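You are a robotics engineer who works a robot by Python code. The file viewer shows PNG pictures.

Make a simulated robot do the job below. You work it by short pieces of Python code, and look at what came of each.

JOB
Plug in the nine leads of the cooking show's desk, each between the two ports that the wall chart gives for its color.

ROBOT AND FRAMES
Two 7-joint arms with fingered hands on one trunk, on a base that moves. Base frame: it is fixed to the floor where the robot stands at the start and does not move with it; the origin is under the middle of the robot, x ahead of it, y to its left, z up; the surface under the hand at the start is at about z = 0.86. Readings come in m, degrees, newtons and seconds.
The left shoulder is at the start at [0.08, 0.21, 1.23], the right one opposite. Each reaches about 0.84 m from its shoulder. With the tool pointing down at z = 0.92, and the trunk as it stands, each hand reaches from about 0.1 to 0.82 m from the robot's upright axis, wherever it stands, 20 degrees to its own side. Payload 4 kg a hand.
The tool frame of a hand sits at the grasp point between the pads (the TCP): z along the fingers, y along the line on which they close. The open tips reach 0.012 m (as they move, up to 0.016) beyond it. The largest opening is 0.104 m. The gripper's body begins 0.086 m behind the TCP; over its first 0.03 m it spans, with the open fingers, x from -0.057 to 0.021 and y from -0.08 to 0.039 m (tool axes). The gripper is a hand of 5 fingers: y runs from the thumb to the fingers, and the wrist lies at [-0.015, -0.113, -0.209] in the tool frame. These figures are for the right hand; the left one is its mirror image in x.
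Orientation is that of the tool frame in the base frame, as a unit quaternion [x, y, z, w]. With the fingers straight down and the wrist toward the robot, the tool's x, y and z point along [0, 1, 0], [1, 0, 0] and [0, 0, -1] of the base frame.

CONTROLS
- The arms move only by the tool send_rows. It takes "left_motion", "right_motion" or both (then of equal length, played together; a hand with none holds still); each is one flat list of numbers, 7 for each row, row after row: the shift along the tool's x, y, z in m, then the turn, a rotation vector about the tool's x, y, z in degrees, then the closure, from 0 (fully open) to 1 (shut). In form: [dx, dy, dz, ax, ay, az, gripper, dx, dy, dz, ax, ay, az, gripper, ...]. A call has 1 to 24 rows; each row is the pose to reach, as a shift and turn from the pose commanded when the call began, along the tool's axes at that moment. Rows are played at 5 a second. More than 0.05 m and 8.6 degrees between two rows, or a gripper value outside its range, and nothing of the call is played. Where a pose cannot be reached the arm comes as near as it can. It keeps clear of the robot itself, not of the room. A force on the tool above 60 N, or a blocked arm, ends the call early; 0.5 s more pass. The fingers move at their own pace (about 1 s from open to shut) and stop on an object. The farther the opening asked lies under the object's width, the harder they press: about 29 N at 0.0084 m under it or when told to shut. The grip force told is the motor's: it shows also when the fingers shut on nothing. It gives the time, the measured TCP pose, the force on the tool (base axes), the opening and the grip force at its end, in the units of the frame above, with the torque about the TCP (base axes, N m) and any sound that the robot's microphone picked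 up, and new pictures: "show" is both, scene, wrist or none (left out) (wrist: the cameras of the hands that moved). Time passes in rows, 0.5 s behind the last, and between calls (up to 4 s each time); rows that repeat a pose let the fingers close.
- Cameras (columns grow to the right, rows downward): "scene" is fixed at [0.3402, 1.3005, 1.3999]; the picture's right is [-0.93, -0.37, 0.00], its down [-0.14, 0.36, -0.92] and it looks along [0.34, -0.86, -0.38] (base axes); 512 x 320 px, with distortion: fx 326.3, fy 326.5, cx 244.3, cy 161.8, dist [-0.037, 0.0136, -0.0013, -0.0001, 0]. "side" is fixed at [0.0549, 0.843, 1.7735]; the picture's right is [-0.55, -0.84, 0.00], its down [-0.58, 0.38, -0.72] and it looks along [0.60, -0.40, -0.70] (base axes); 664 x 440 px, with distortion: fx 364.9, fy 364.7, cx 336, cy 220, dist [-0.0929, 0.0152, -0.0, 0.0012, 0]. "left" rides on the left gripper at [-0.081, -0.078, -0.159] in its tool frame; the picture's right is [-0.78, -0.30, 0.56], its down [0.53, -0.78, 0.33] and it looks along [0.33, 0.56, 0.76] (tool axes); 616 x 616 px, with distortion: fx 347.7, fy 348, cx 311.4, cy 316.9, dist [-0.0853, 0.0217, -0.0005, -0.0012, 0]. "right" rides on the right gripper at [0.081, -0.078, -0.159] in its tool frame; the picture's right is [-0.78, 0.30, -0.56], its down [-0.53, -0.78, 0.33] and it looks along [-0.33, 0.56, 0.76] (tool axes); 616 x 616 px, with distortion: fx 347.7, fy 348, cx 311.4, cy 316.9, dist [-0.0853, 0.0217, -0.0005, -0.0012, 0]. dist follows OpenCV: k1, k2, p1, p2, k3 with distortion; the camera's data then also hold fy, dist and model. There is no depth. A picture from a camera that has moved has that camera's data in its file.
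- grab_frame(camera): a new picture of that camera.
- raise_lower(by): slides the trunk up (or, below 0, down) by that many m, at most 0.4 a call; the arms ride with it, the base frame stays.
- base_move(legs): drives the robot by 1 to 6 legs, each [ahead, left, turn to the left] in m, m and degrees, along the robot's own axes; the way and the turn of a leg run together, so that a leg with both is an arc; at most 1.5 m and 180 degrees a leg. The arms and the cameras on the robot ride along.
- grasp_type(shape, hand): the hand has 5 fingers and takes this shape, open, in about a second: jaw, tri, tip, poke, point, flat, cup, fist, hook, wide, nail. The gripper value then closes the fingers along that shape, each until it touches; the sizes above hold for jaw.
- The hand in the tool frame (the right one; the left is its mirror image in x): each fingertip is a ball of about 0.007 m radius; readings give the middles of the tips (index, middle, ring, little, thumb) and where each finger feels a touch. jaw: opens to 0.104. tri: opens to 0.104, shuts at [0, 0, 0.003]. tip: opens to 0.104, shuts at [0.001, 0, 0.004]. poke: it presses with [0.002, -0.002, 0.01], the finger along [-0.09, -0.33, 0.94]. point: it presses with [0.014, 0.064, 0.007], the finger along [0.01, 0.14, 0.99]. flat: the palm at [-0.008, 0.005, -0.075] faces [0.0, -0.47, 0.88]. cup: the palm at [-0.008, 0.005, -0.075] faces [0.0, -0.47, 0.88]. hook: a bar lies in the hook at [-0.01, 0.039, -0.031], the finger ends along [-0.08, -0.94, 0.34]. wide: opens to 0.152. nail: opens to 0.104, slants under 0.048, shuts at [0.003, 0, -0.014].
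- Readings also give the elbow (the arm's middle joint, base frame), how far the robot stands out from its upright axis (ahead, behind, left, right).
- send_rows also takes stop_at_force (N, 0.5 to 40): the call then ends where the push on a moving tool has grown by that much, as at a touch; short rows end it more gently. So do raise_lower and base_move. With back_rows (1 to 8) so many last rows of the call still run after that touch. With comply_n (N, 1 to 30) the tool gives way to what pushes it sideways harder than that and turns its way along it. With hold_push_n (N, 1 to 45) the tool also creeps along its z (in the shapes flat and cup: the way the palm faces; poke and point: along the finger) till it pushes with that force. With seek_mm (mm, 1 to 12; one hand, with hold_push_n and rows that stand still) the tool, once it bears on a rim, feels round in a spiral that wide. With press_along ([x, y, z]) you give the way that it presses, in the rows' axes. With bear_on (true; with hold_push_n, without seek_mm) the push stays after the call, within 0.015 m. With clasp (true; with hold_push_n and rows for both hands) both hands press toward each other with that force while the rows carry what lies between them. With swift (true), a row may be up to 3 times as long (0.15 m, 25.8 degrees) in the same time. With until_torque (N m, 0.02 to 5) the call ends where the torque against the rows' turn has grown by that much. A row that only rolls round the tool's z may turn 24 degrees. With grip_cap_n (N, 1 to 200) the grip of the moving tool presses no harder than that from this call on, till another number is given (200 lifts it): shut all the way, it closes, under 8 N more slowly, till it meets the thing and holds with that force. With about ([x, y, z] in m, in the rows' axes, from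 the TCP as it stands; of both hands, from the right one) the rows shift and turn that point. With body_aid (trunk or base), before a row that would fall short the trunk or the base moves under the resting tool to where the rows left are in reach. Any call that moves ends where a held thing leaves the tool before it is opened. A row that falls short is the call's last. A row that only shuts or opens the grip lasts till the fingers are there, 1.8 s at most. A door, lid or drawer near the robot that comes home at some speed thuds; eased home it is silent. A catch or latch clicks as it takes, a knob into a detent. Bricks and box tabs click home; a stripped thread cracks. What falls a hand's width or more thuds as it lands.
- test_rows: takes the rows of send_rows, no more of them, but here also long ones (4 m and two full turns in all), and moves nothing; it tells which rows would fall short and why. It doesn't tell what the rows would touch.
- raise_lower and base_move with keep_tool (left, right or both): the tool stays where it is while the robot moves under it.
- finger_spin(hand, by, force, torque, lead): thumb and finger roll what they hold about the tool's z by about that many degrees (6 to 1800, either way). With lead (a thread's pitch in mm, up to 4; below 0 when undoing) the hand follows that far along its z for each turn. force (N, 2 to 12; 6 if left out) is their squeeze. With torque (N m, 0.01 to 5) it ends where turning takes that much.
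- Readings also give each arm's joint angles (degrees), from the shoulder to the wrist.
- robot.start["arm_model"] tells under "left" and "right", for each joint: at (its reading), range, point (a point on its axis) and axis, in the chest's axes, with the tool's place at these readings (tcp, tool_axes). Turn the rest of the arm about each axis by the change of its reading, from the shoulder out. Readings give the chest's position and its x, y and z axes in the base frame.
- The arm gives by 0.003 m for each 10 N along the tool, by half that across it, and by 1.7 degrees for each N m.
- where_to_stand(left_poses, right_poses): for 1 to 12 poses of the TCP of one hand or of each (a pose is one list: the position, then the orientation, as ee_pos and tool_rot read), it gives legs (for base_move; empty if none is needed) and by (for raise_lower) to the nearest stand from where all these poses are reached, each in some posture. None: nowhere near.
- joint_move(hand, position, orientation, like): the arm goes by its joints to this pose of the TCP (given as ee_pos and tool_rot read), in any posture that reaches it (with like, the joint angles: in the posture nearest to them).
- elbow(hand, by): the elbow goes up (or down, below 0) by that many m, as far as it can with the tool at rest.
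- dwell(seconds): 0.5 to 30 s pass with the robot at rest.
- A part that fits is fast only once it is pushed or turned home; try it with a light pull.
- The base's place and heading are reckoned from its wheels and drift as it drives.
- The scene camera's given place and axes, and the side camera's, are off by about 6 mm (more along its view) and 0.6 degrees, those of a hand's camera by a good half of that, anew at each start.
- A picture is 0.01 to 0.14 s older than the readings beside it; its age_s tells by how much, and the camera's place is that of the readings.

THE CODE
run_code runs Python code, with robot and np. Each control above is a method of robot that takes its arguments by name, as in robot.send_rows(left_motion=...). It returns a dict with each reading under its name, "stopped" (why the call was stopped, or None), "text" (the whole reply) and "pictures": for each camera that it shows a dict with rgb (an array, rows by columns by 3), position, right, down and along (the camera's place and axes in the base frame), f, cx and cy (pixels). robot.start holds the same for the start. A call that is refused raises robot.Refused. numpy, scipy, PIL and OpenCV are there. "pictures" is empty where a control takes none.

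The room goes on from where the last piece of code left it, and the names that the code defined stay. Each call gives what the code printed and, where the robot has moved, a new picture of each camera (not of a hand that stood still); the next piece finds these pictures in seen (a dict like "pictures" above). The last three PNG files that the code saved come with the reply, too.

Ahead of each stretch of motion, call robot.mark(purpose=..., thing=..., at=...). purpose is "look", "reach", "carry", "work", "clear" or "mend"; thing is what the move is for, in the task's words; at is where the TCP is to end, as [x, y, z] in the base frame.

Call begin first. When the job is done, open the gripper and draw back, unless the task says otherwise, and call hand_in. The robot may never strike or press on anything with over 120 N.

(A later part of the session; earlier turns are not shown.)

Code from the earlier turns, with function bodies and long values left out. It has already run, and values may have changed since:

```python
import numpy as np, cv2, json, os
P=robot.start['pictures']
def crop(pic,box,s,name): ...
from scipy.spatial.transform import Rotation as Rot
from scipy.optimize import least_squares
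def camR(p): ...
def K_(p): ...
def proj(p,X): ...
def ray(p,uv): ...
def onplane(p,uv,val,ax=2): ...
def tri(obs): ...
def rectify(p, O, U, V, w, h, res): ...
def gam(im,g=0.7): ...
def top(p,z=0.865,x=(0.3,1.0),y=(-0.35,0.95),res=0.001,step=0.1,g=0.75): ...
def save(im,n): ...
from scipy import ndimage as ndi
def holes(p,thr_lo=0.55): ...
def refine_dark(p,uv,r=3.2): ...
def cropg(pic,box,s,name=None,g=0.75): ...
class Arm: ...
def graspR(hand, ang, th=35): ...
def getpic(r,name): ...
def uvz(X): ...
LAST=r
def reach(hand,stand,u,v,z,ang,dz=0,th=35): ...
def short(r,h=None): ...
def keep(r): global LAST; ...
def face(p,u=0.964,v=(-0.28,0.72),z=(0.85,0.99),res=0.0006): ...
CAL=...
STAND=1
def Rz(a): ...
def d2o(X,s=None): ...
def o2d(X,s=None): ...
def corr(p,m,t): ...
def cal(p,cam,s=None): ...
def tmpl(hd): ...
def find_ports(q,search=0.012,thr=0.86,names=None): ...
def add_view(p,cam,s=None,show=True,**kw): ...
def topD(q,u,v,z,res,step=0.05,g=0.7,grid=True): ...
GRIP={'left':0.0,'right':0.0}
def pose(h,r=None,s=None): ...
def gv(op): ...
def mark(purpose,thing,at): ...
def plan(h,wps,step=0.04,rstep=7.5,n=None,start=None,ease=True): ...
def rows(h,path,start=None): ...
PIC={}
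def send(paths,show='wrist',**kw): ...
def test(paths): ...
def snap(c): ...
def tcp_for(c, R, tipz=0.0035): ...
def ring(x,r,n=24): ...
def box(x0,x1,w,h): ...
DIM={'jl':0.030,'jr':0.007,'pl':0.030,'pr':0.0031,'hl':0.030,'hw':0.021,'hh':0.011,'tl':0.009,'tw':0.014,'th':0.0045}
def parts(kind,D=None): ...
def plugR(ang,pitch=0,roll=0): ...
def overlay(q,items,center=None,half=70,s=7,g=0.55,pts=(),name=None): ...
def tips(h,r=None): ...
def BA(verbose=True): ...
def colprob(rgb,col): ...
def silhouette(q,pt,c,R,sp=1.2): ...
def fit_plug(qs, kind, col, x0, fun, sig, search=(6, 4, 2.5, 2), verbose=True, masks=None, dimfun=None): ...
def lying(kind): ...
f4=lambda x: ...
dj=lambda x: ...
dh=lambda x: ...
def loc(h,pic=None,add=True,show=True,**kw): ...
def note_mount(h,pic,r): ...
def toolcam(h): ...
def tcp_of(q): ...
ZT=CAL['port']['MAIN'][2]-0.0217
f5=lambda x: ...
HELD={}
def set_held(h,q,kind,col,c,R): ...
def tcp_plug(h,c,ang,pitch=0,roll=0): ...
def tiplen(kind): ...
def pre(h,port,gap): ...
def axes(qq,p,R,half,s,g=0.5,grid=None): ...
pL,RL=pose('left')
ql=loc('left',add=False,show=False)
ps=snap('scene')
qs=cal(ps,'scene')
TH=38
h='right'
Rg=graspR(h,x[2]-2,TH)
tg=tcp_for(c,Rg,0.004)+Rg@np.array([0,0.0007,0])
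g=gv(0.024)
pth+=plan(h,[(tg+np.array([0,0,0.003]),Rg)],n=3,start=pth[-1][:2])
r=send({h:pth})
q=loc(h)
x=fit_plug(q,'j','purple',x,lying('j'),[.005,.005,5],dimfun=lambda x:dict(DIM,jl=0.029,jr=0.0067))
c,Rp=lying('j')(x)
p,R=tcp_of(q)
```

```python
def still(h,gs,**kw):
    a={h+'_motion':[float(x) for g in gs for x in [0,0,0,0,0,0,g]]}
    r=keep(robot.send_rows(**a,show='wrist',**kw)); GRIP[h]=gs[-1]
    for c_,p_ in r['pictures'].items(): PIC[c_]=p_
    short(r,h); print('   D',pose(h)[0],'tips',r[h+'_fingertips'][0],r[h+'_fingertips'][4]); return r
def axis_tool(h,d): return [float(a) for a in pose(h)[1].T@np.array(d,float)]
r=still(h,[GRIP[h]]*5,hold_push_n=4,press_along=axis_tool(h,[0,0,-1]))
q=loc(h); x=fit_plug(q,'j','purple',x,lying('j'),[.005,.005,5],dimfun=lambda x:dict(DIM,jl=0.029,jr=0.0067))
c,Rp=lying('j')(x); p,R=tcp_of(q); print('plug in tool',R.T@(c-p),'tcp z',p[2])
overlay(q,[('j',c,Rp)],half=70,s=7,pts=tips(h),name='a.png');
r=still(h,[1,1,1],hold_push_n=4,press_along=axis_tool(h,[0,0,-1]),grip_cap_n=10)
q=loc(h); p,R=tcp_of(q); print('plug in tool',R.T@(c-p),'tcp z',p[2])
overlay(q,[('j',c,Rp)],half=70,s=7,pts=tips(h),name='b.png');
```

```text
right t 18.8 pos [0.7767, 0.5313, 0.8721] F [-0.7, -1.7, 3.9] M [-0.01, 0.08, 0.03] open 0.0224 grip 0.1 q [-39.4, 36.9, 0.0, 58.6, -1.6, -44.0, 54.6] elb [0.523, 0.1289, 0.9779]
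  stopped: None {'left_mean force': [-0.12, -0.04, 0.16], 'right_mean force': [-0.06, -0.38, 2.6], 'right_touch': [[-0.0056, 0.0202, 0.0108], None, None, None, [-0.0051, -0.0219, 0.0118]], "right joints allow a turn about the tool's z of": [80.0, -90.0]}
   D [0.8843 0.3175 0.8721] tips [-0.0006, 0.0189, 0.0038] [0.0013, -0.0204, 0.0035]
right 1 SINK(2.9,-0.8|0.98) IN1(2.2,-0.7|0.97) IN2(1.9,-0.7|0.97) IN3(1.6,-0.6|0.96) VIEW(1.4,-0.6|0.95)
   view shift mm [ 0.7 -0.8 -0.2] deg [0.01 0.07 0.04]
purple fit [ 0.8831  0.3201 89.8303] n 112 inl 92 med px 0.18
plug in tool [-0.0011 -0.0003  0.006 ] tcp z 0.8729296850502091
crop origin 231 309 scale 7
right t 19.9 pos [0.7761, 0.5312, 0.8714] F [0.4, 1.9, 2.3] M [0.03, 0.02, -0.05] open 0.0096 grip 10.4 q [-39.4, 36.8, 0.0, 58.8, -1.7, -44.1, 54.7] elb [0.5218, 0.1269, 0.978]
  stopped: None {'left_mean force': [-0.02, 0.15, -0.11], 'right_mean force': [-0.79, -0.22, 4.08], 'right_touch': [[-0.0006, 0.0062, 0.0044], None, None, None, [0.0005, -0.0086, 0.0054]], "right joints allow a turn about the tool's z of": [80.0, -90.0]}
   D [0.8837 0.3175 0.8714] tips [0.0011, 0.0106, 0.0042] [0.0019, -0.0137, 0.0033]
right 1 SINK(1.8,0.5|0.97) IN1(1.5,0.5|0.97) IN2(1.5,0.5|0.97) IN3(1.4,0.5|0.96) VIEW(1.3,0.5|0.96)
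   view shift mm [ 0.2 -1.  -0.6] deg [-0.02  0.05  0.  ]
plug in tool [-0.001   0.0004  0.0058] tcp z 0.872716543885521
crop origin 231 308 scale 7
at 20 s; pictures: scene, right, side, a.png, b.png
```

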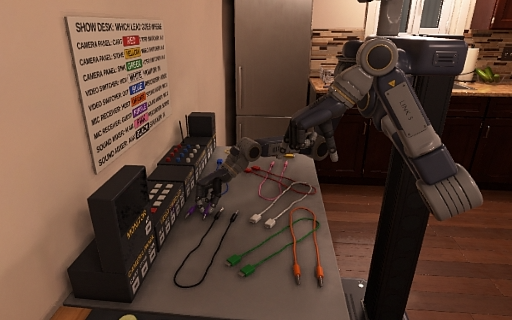

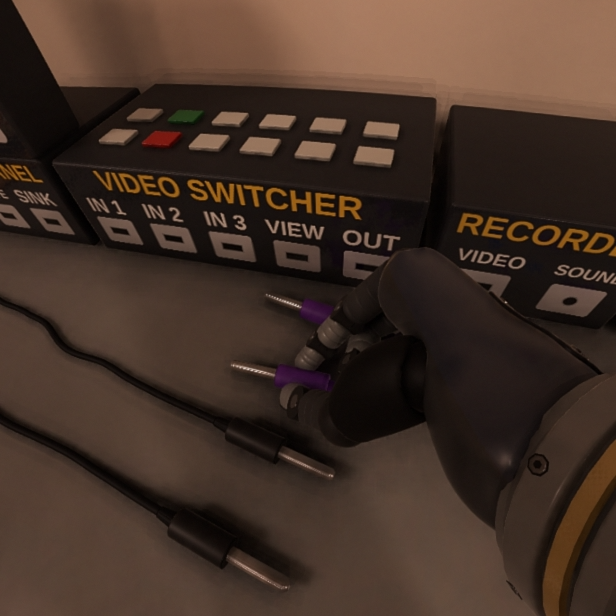

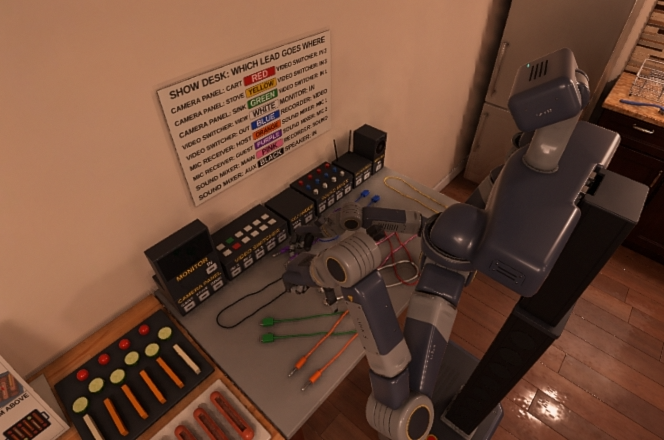

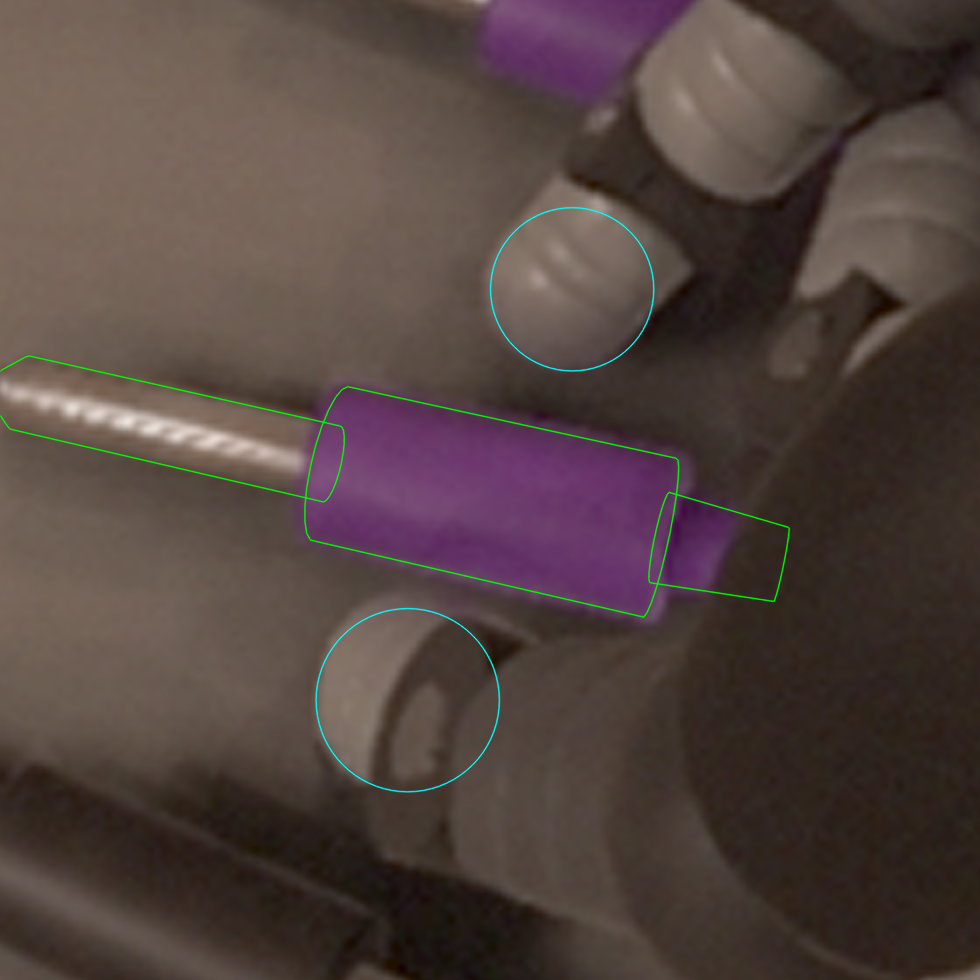

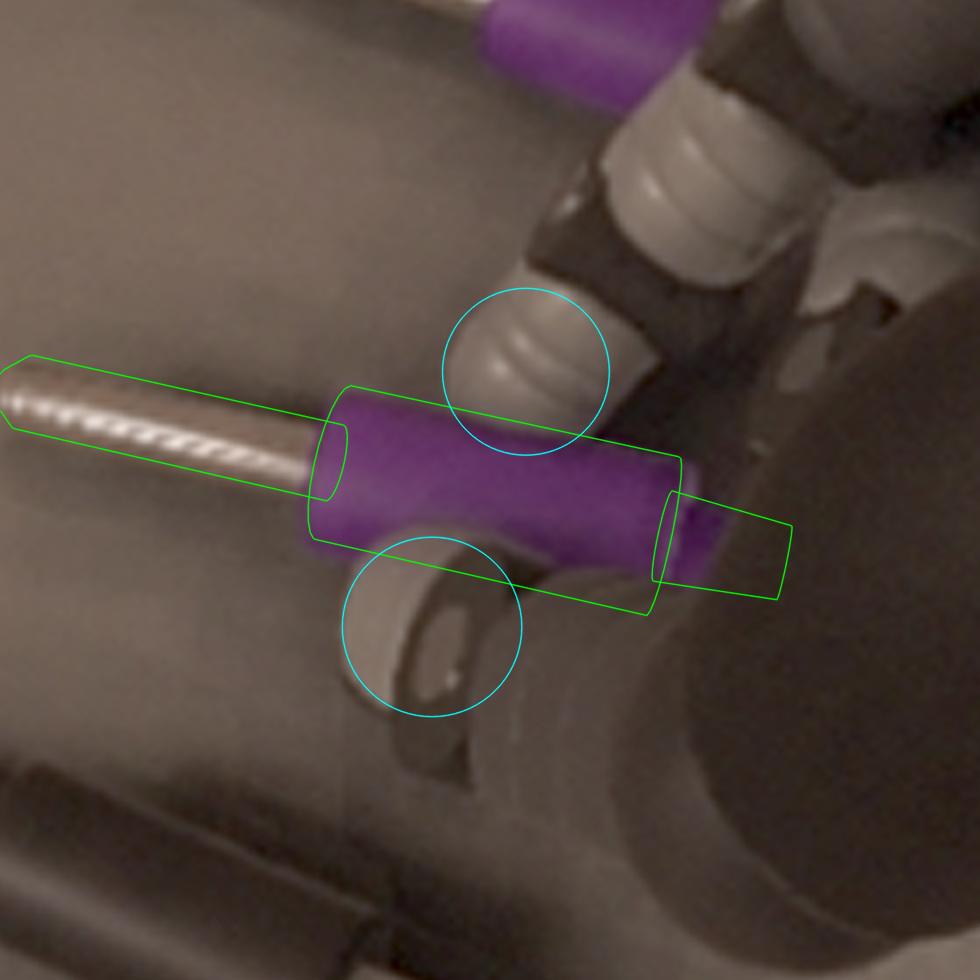

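```python
JD=lambda x:dict(DIM,jl=0.029,jr=0.0067)
xg=fit_plug(q,'j','purple',[c[0],c[1],ZT+0.0067,x[2],0],f5,[.004,.004,.0004,5,0.5],search=(3,2,1.5),dimfun=JD)
set_held(h,q,'j','purple',*f5(xg)); G0=PIC[h]; c0=f5(xg)[0]
p,R=pose(h)
pth=[(p+np.array([0,0,z_]),R,1.0) for z_ in (0.006,0.016,0.032)]
wps=[tcp_plug(h,[0.84,0.22,0.945],65),tcp_plug(h,[0.80,0.02,0.95],15),tcp_plug(h,[0.79,-0.16,0.93],-15),tcp_plug(h,[0.82,-0.21,0.915],-15),tcp_plug(h,pre(h,'GUEST',0.04)+[0,-0.005,0.008],-3),tcp_plug(h,pre(h,'GUEST',0.012),0)]
pth+=plan(h,wps,step=0.042,start=pth[-1][:2]); print(len(pth))
t=test({h:pth})
if 'every row is in reach' in t['text']:
    mark('carry','purple lead',wps[-1][0]); r=send({h:pth}); print(r['right_fingertips'])
```

```text
purple fit [ 0.8828  0.3201  0.8663 89.8472 -0.1063] n 70 inl 64 med px 0.19
in hand: centre [-1.8  0.1  6.8] skew yaw,pitch(-up),roll [2.1 0.4 0.3]
23
every row is in reach
right fingertips at the last pose, as now bent (base frame): [[0.925, 0.065, 0.886], [0.883, 0.07, 0.922], [0.864, 0.068, 0.918], [0.852, 0.067, 0.916], [0.92, 0.087, 0.887]]
right t 25.7 pos [0.9201, 0.072, 0.8888] F [-0.6, 0.4, -0.5] M [0.0, 0.0, 0.0] open 0.0063 grip 5.0 q [-24.8, 21.1, 18.5, 85.7, -49.7, -76.5, 109.1] elb [0.4924, 0.0571, 0.9461]
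  stopped: None {'right_touch': [[0.0, 0.005, 0.0052], None, None, None, [-0.0006, -0.0083, 0.0054]], "right joints allow a turn about the tool's z of": [190.0, -70.0]}
   D [ 0.9041 -0.1633  0.8888] err mm [-1.1 -0.8 -0.4] deg [-0.2  0.3  0. ] rows 23
[[0.0011, 0.0106, 0.0042], [-0.0082, -0.0017, -0.0577], [-0.0251, -0.0056, -0.0636], [-0.037, -0.0051, -0.0688], [0.0019, -0.0137, 0.0033]]
at 26 s; pictures: scene, right, side
```

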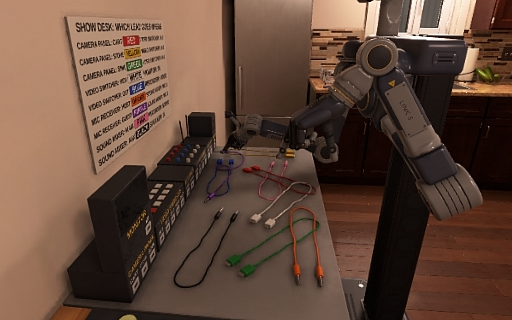

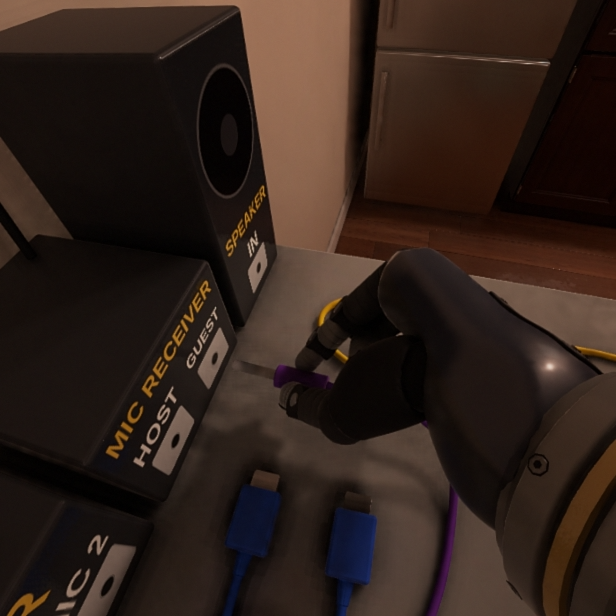

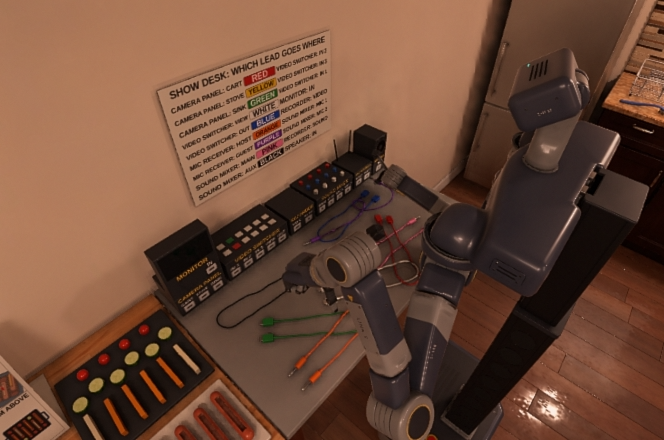

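```python
q=loc(h,thr=0.8); BA(); ZT=CAL['port']['MAIN'][2]-0.0217; q=loc(h,add=False,thr=0.8)
def held_pose(h,q):
    p,R=tcp_of(q); H=HELD[h]; return p+R@H['c'],R@H['R']
c,Rp=held_pose(h,q); print(c,Rot.from_matrix(Rp).as_euler('ZYX',degrees=True),CAL['port']['GUEST'])
overlay(q,[('j',c,Rp)],center=c+np.array([0.025,0,0]),half=75,s=7,pts=[(CAL['port']['GUEST'],0.0005)],name='a.png',g=0.5);
pl=snap('left')
save(topD(loc('left',add=False,show=False),(0.6,0.97),(0.0,0.45),ZT+0.005,0.0005),'b.png')
```

```text
right 1 HOST(-1.0,-0.3|0.97) GUEST(-1.0,-0.0|0.96) SPK(-0.6,0.3|0.97)
   view shift mm [0.1 0.9 0.2] deg [-0.04  0.03  0.07]
left mount mm [ 0.1 -2.3 -0. ] deg [ 0.04 -0.08 -0.21] sd [1.3 1.3 1.4] [0.13 0.11 0.1 ]
right mount mm [ 1.1  2.6 -5. ] deg [-0.02  0.17  0.34] sd [0.5 0.6 0.9] [0.1  0.08 0.09]
stand 1 [ 0.0045 -0.004 ] 14.97 sd [0.001  0.0014 0.0018] port z 0.8827 0.001 MON z 0.9626
rms px [0.03, 0.01, 0.01, 0.02, 0.02, 0.02, 0.01, 0.02] view d mm [0.9, 1.5, 0.7, 1.1, 0.6, 0.8, 0.9, 0.3]
right 1 HOST(-0.3,-0.4|0.97) GUEST(-0.3,-0.2|0.96) SPK(-0.2,-0.1|0.97)
   view shift mm [0.1 0.2 0.2] deg [-0.01  0.01  0.03]
[ 0.9081 -0.1619  0.8824] [ 0.0383  0.1792 -0.1642] [ 0.964  -0.1632  0.8827]
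crop origin 185 295 scale 7
at 26 s; pictures: a.png, b.png
```

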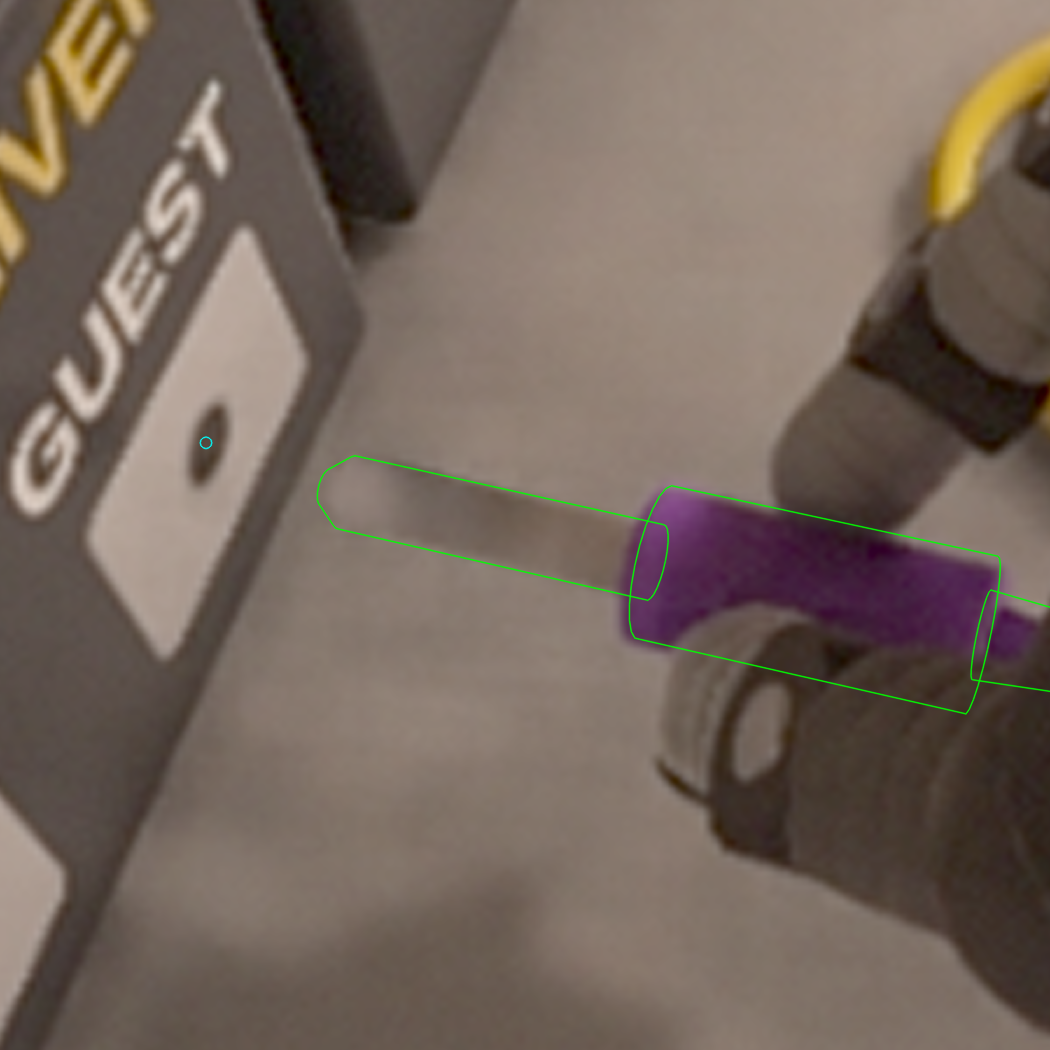

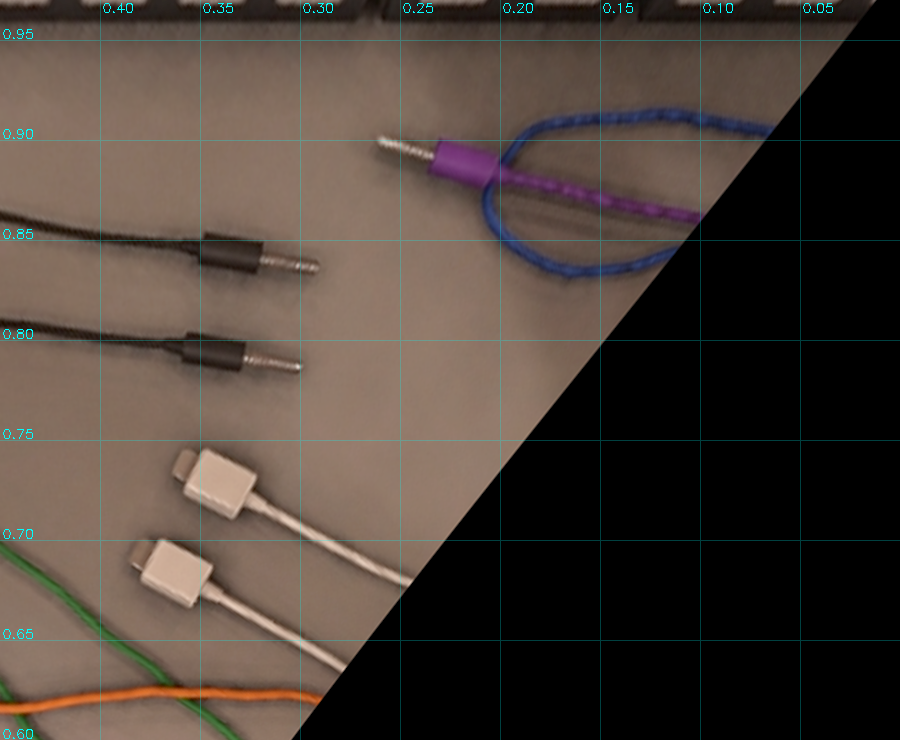

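```python
def rel(h,q,targets,g=None):
    # targets: list of TCP poses in the frame as seen by the camera; commanded relative to the seen pose
    st=tcp_of(q); return rows(h,[(p,R,GRIP[h] if g is None else g) for p,R in targets],start=st)
def raw(h,rw,**kw):
    r=keep(robot.send_rows(**{h+'_motion':rw},show='wrist',**kw)); GRIP[h]=rw[-1]
    for c_,p_ in r['pictures'].items(): PIC[c_]=p_
    short(r,h); print('   D',pose(h)[0],'F desk',(Rz(CAL['stand'][STAND][2]).T@np.array(r[h+'_wrist_force'])).round(1)); return r
xg=fit_plug(q,'j','purple',[c[0],c[1],c[2],0,0],f5,[.002,.001,.0007,1,1],search=(3,2,1.5),dimfun=JD)
set_held(h,q,'j','purple',*f5(xg))
tg=[tcp_plug(h,pre(h,'GUEST',gp),0) for gp in (0.007,0.003,0.0,-0.003,-0.006,-0.010,-0.014,-0.018,-0.022,-0.026,-0.030,-0.032)]
mark('work','purple lead',tg[-1][0])
r=raw(h,rel(h,q,tg),stop_at_force=3)
q=loc(h,thr=0.8); c,Rp=held_pose(h,q); print(c-pre(h,'GUEST',0))
overlay(q,[('j',c,Rp)],center=c+np.array([0.015,0,0]),half=75,s=7,pts=[(CAL['port']['GUEST'],0.0005)],name='a.png',g=0.5);
```

```text
purple fit [ 0.908  -0.161   0.8822 -4.8674 -5.4054] n 69 inl 60 med px 0.19
in hand: centre [-2.1 -0.7  6.9] skew yaw,pitch(-up),roll [-2.8  5.6  0.4]
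right t 26.8 pos [0.9281, 0.0727, 0.8867] F [-0.2, 0.8, 0.6] M [0.01, 0.02, 0.01] open 0.0 grip 5.3 q [-23.6, 16.9, 18.3, 87.8, -47.8, -67.4, 109.6] elb [0.4736, 0.0429, 0.9383]
  stopped: stopped in row 4 (right hand): the held thing left the tool; the commanded pose is now the measured one {"right joints allow a turn about the tool's z of": [200.0, -60.0], 'stopped in row 4 (right hand)': 'the held thing left the tool; the commanded pose is now the measured one'}
   D [ 0.912  -0.1645  0.8867] F desk [0.  0.8 0.6]
right 1 HOST(0.9,-0.2|0.97) GUEST(0.8,-0.1|0.98) SPK(0.5,0.0|0.98)
   view shift mm [ 0.4 -1.  -0.5] deg [-0.01  0.01  0.03]
[-0.0039  0.0001 -0.0006]
crop origin 202 300 scale 7
at 27 s; pictures: scene, right, side, a.png
```

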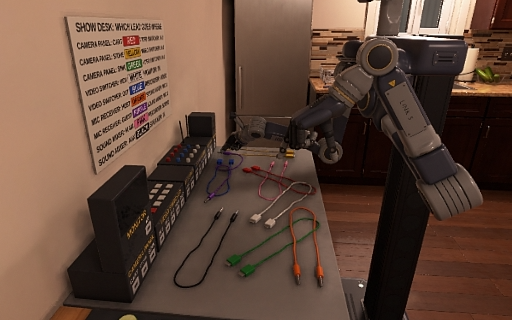

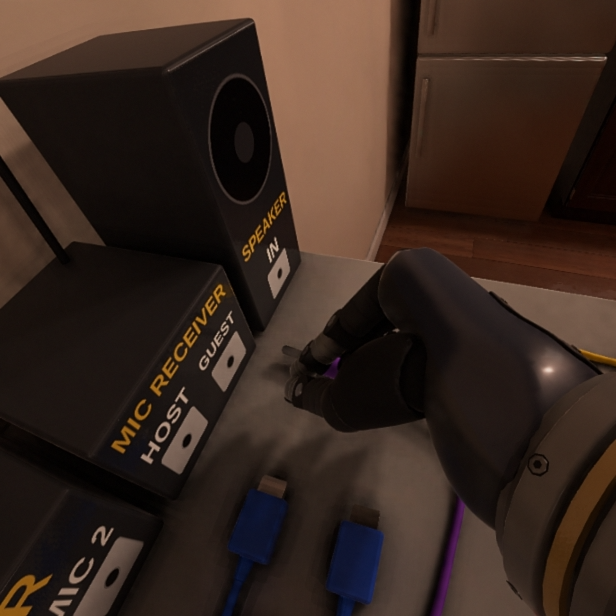

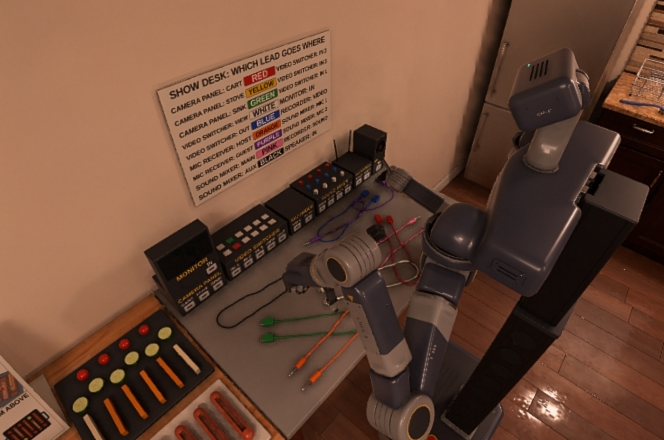

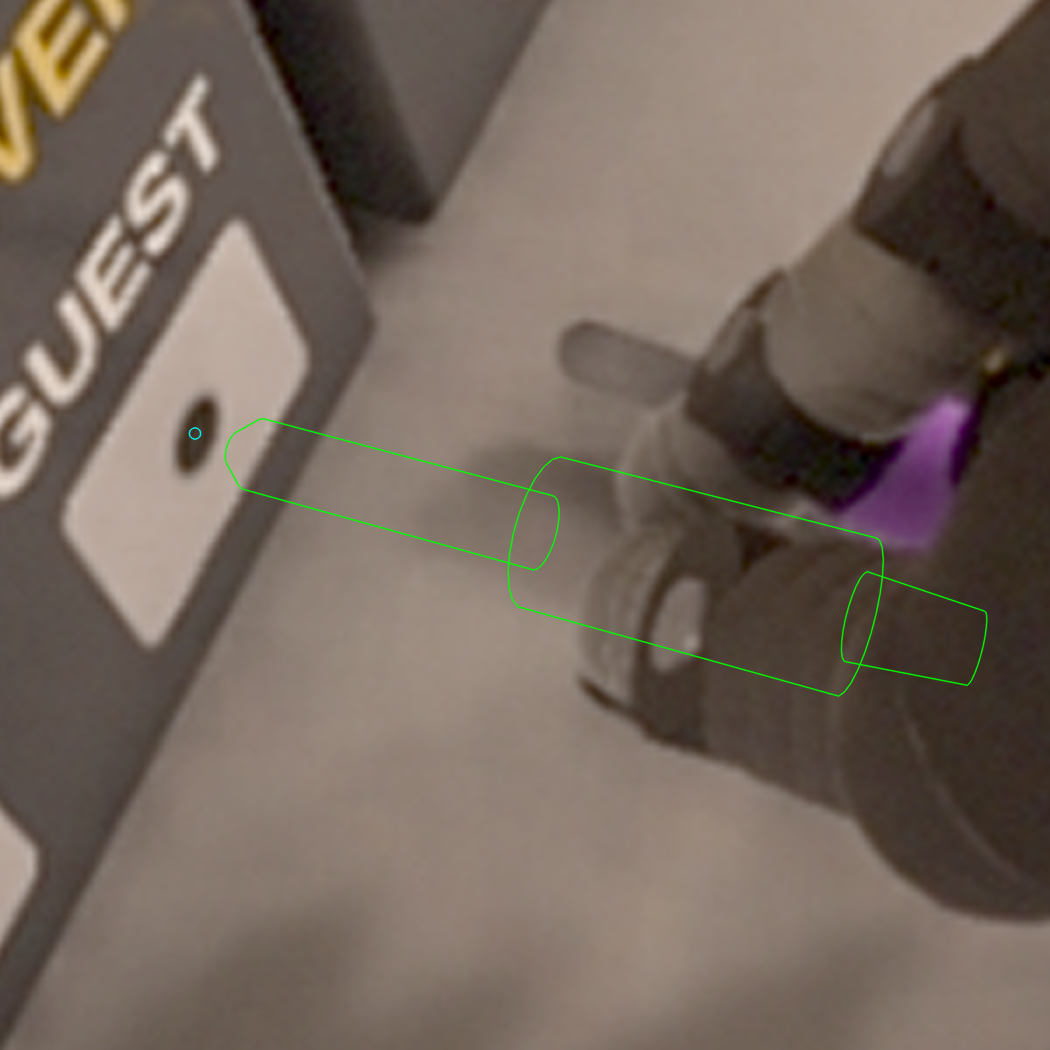

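```python
TH=20
for dz in (0,0.04,0.08):
    st=(0.33,0.1,0); rc=lambda hh,u,v,z,a:reach(hh,st,u,v,z,a,dz=dz,th=TH)
    print(dz,'R ins',[rc('right',0.955,v,0.87,0) for v in (0.1,0.052,0.005,-0.043,-0.164,-0.243)],'R pick',rc('right',0.888,0.218,0.855,75),rc('right',0.61,0.56,0.855,92),rc('right',0.56,0.56,0.855,90),
      'L ins',[rc('left',0.955,v,0.87,0) for v in (0.052,0.1,0.17,0.226,0.296,0.44,0.56,0.66)],'L pick blue',rc('left',0.913,-0.089,0.855,-90),'green',rc('left',0.77,0.535,0.855,48),'white',rc('left',0.73,0.34,0.855,62),rc('left',0.684,0.36,0.855,62),'black',rc('left',0.79,0.34,0.855,-100))
overlay(q,[],center=np.array([0.89,-0.18,ZT]),half=130,s=4,name='a.png');
```

```text
0 R ins [13, 30, 33, 36, 42, 47] R pick 52 -1 -1 L ins [-1, 15, 27, 29, 31, 38, 47, 39] L pick blue 45 green 28 white 22 25 black 30
0.04 R ins [-1, 22, 35, 38, 46, 51] R pick 58 -1 -1 L ins [-1, -1, 30, 32, 34, 42, 48, 33] L pick blue 39 green 28 white 22 24 black 36
0.08 R ins [-1, 9, 26, 35, 47, 49] R pick 51 -1 -1 L ins [-1, -1, 20, 33, 39, 47, 41, 23] L pick blue 30 green 30 white 22 22 black 42
crop origin 223 254 scale 4
at 27 s; pictures: a.png
```

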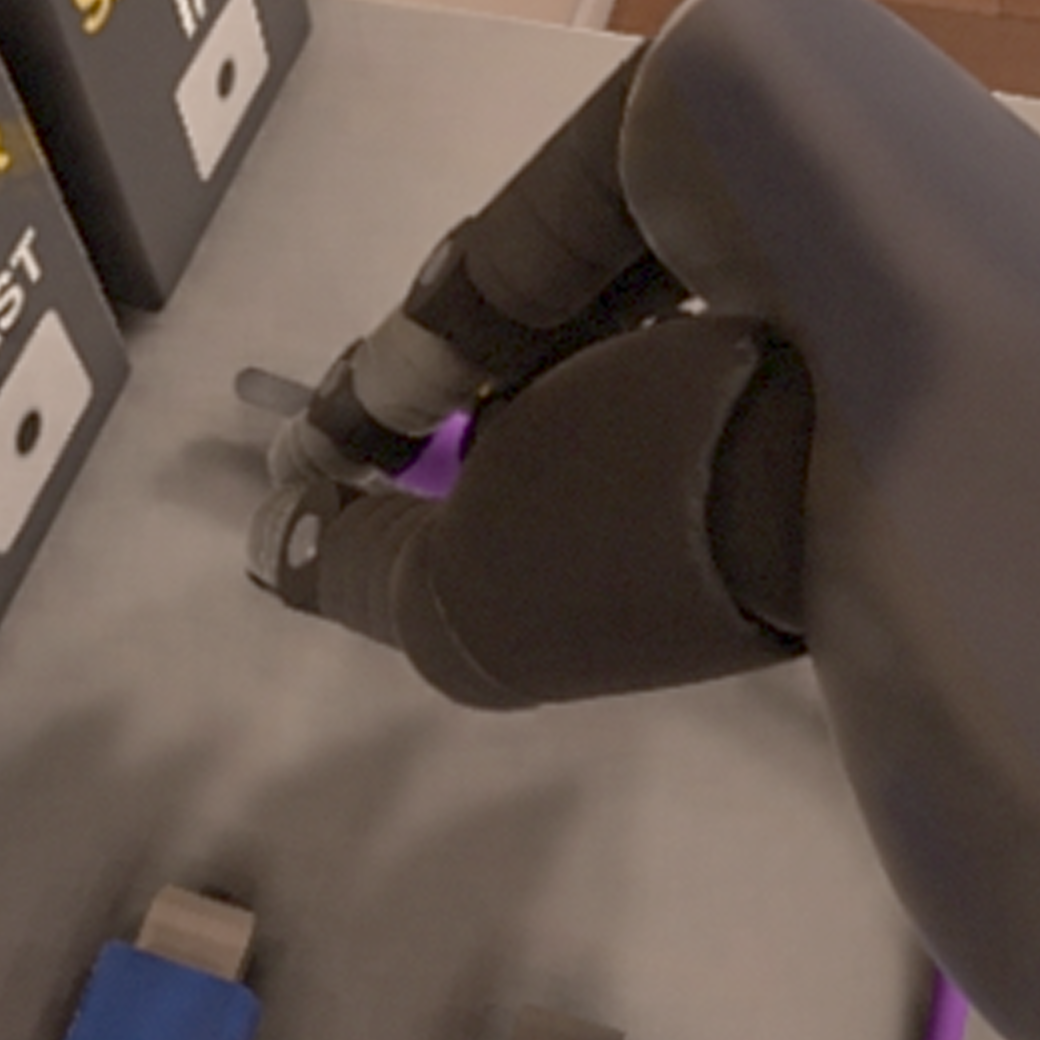

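```python
a=onplane(q,(282.5,349.8),ZT+0.0065); b=onplane(q,(334,367),ZT+0.0065); d=(a-b)/np.linalg.norm(a-b); c=a-d*0.044; ang=np.degrees(np.arctan2(d[1],d[0])); print(a,b,c,ang)
mark('mend','purple lead',c)
keep(robot.raise_lower(by=0.04)); keep(robot.grasp_type(shape='nail',hand=h)); GRIP[h]=0.0
NAIL=np.array([0.0022,-0.0015,-0.0145])
def nail_tcp(h,c,R): return np.array(c,float)-R@(NAIL*[1 if h=='right' else -1,1,1])
Rg=graspR(h,ang,TH); tg=nail_tcp(h,c,Rg); g=gv(0.022)
pth=plan(h,[(tg+np.array([0,0,0.04]),Rg)],n=4); pth=[(p_,R_,g) for p_,R_,g_ in pth]
r=send({h:pth}); print(r['right_fingertips'])
q=loc(h,thr=0.8); x=fit_plug(q,'j','purple',[c[0],c[1],ang],lying('j'),[.005,.005,5],dimfun=JD)
overlay(q,[('j',*lying('j')(x))],half=90,s=6,pts=tips(h),name='a.png');
```

```text
[ 0.9416 -0.1885  0.8675] [ 0.9043 -0.1853  0.8675] [ 0.8977 -0.1847  0.8675] -5.014058379944888
right t 30.5 pos [0.9222, 0.0482, 0.8946] F [0.5, 0.4, -0.1] M [0.01, -0.02, 0.03] open 0.034 grip 3.3 q [-19.6, 31.3, 20.7, 72.6, -49.1, -85.7, 97.8] elb [0.533, 0.079, 1.004]
  stopped: None {"right joints allow a turn about the tool's z of": [100.0, -270.0]}
   D [ 0.9    -0.1866  0.8946] err mm [-0.5 -0.2  1.5] deg [-0.1 -0.1  0.2] rows 4
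[[0.0018, 0.0207, -0.0131], [-0.0098, -0.0034, -0.0468], [-0.0253, -0.007, -0.0554], [-0.037, -0.0089, -0.0621], [0.0021, -0.0224, -0.0145]]
right 1 GUEST(1.5,-0.4|0.90) SPK(1.7,-0.1|0.91)
   view shift mm [ 0.  -1.4  0.2] deg [0.02 0.02 0.02]
purple fit [ 0.8988 -0.1847 -7.9468] n 74 inl 35 med px 0.63
crop origin 209 304 scale 6
at 31 s; pictures: scene, right, left, side, a.png
```

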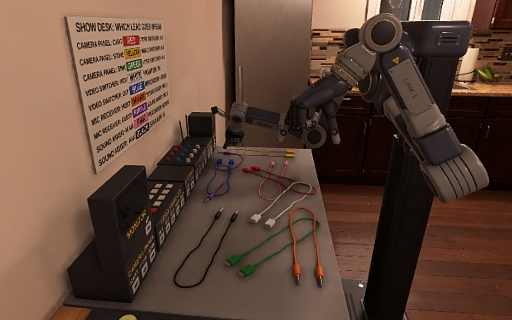

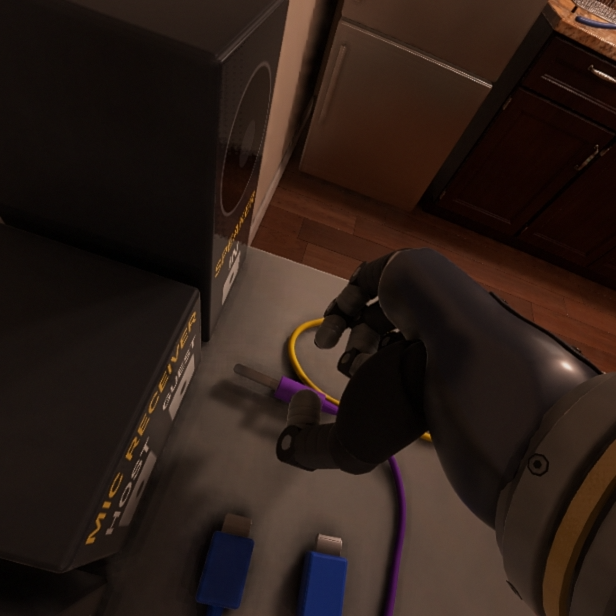

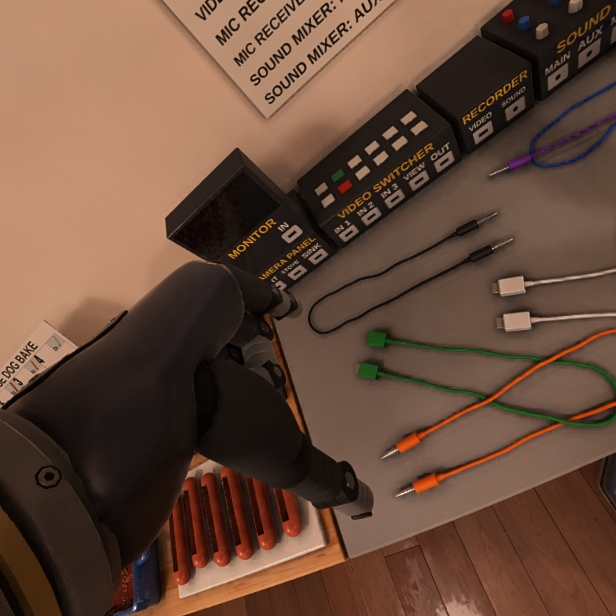

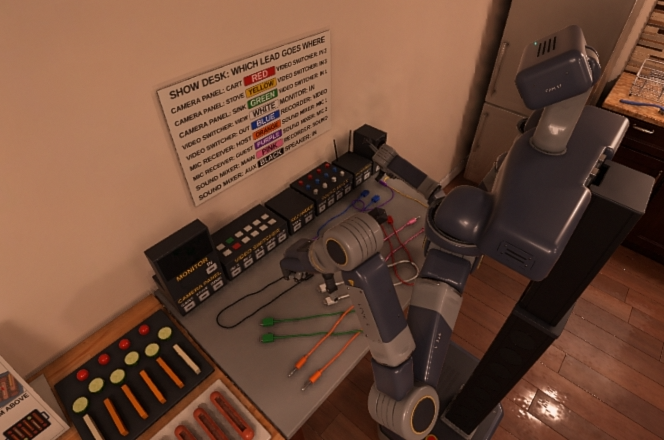

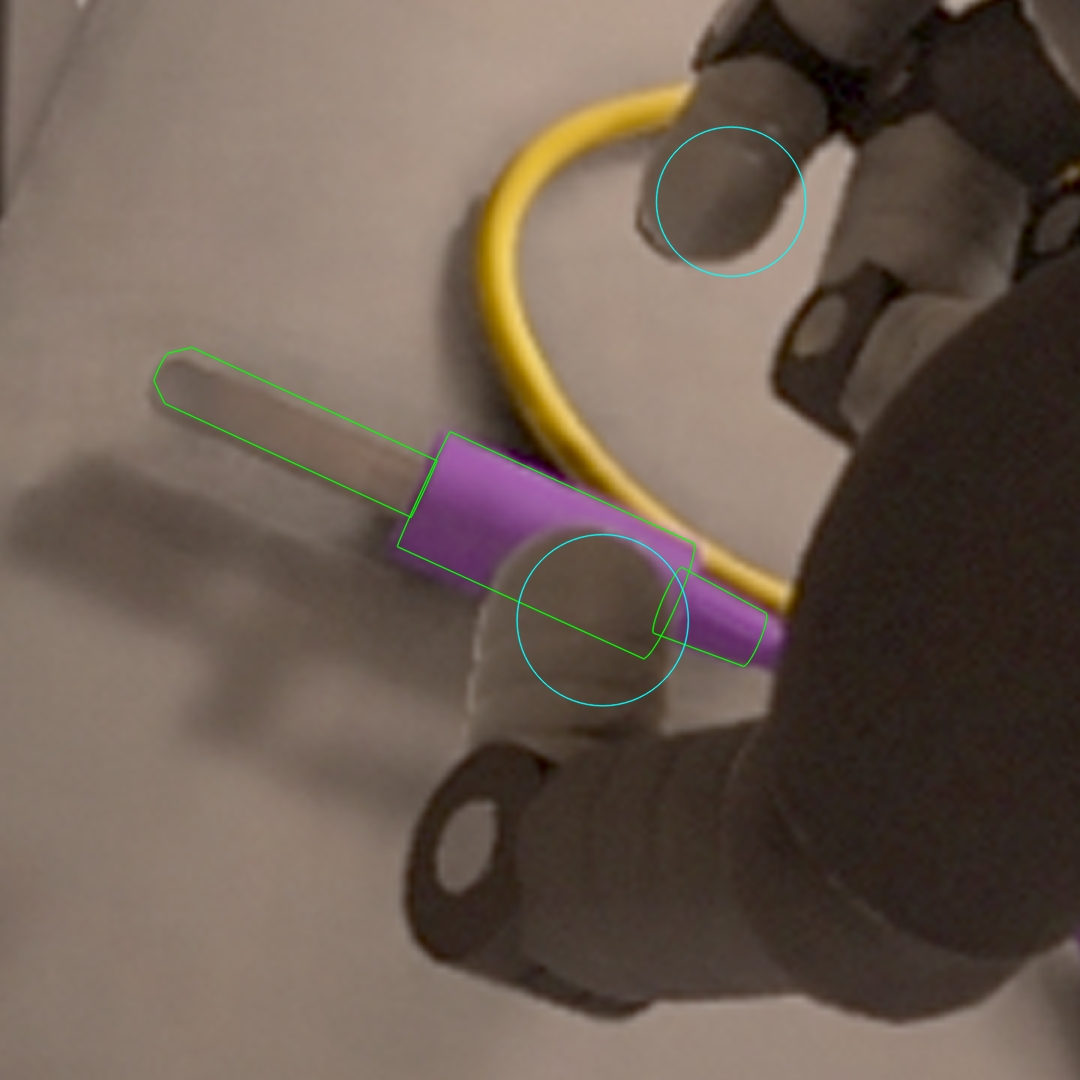

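```python
r=keep(robot.grab_frame(camera='right')) if False else None
snap(h); q=loc(h,thr=0.8,add=False)
a=topD(q,(0.78,0.97),(-0.31,-0.05),ZT+0.004,0.0003,step=0.02,g=0.55)
b=topD(cal(P['right'],'right',0),(0.78,0.97),(-0.31,-0.05),ZT+0.003,0.0003,step=0.02,g=0.55)
save(np.vstack([a,b]),'a.png')
```

```text
right 1 GUEST(0.9,2.2|0.89) SPK(1.5,1.9|0.90)
   view shift mm [-0.3 -0.2 -0.1] deg [ 0.01  0.   -0.02]
at 31 s; pictures: a.png
```

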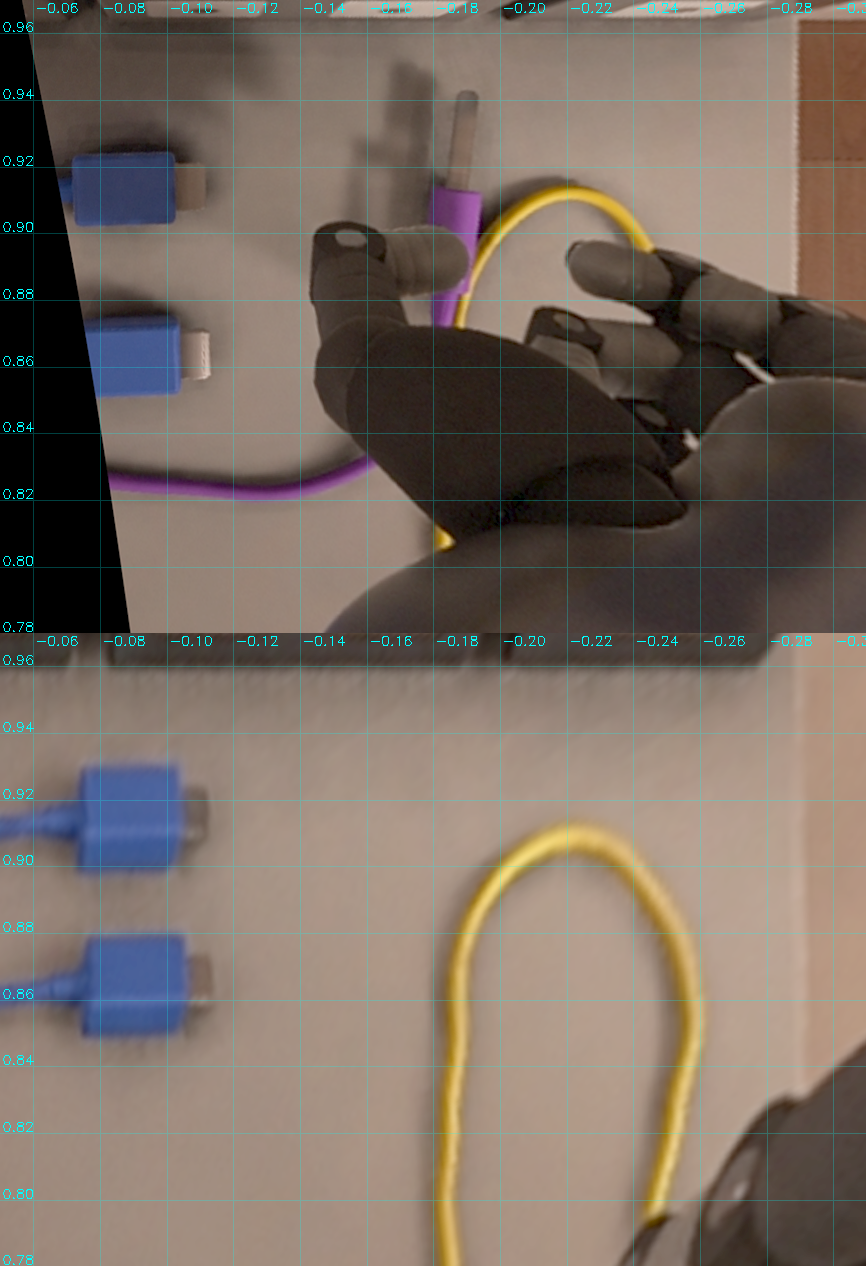

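```python
def fit_plug(qs,kind,col,x0,fun,sig,search=(6,4,2.5,2),verbose=True,masks=None,dimfun=None):
    if not isinstance(qs,list): qs=[qs]
    x0=np.array(x0,float); x=x0.copy(); Ms=[colprob(q['rgb'],col) for q in qs]; sig=np.array(sig,float)
    for sr in search:
        obs=[]
        for qi,(q,M) in enumerate(zip(qs,Ms)):
            c,R=fun(x); D=dimfun(x) if dimfun else None; pt=parts(kind,D)[0]; S,N=silhouette(q,pt,c,R); uv=proj(q,S@R.T+c)
            ts=np.arange(-sr-2,sr+2.01,0.25); pp=uv[:,None,:]+ts[None,:,None]*N[:,None,:]
            val=ndi.map_coordinates(M,[pp[...,1],pp[...,0]],order=1,mode='nearest')
            gr=-ndi.gaussian_filter1d(val,2.5,axis=1,order=1); gr[:,:8]=0; gr[:,-8:]=0
            j=gr.argmax(1); st=gr.max(1); ok=(st>0.35*np.percentile(st,80))&(j>8)&(j<len(ts)-9)
            jj=np.clip(j,1,len(ts)-2); ar=np.arange(len(j)); a_,b_,c_=gr[ar,jj-1],gr[ar,jj],gr[ar,jj+1]
            tt=ts[jj]+0.25*0.5*(a_-c_)/np.minimum(a_-2*b_+c_,-1e-9); E=uv+tt[:,None]*N
            if masks is not None and masks[qi] is not None:
                o=E+1.5*N; ok&=ndi.map_coordinates(masks[qi].astype(np.float32),[o[:,1],o[:,0]],order=1)<0.2
            ext=np.abs(pt).max(0); obs.append((q,S[ok]/ext,N[ok],E[ok]))
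        k=max(0.5,sr/5)
        def edge(x):
            c,R=fun(x); ext=np.abs(parts(kind,dimfun(x) if dimfun else None)[0]).max(0)
            return np.concatenate([((proj(q,(S*ext)@R.T+c)-E)*N).sum(1) for q,S,N,E in obs])
        def res(x):
            e=edge(x); return np.r_[np.sign(e)*k*np.sqrt(np.log1p((e/k)**2))/1.0,(x-x0)/sig]
        x=least_squares(res,x,x_scale=sig).x
    e=edge(x); global EDG; EDG=obs
    if verbose: print(col,'fit',x.round(4),'n',len(e),'inl',int((abs(e)<0.6).sum()),'med px',np.median(abs(e)).round(2))
    return x
c=np.array([0.898,-0.1855,ZT+0.007]); ang=-6; Rg=graspR(h,ang,TH); d=np.array([np.cos(np.radians(ang)),np.sin(np.radians(ang)),0]); g=gv(0.022)
tg=nail_tcp(h,c,Rg)
pth=plan(h,[(tg+d*0.025+[0,0,0.02],Rg,g),(tg+d*0.025+[0,0,0.002],Rg,g)],step=0.012)
pth+=plan(h,[(tg+[0,0,0.0015],Rg,g)],step=0.008,start=pth[-1][:2])
r=raw(h,rows(h,pth,start=tcp_of(q)),stop_at_force=8); print(r['right_fingertips'])
q=loc(h,thr=0.8,add=False); print(tcp_of(q)[0]-tg)
overlay(q,[('j',c,plugR(ang))],half=90,s=6,pts=tips(h),name='a.png');
```

```text
right t 34.5 pos [0.9207, 0.0461, 0.8549] F [1.0, 0.0, 1.0] M [-0.01, -0.01, -0.06] open 0.0223 grip 0.1 q [-19.0, 29.6, 20.9, 67.4, -49.0, -81.4, 102.8] elb [0.528, 0.0745, 0.9988]
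  stopped: None {"right joints allow a turn about the tool's z of": [100.0, -270.0]}
   D [ 0.898  -0.1883  0.8549] F desk [ 1.  -0.3  1. ]
[[0.0018, 0.0182, -0.0141], [-0.009, -0.0035, -0.0475], [-0.0249, -0.0068, -0.0554], [-0.0368, -0.0086, -0.0614], [0.0006, -0.0194, -0.0154]]
right 1 HOST(1.0,-0.1|0.93) GUEST(0.4,-0.1|0.95) SPK(-0.9,-0.1|0.94)
   view shift mm [ 0.5 -1.2 -1.9] deg [-0.05 -0.02 -0.01]
[-0.0007 -0.0008  0.001 ]
crop origin 223 282 scale 6
at 35 s; pictures: scene, right, side, a.png
```

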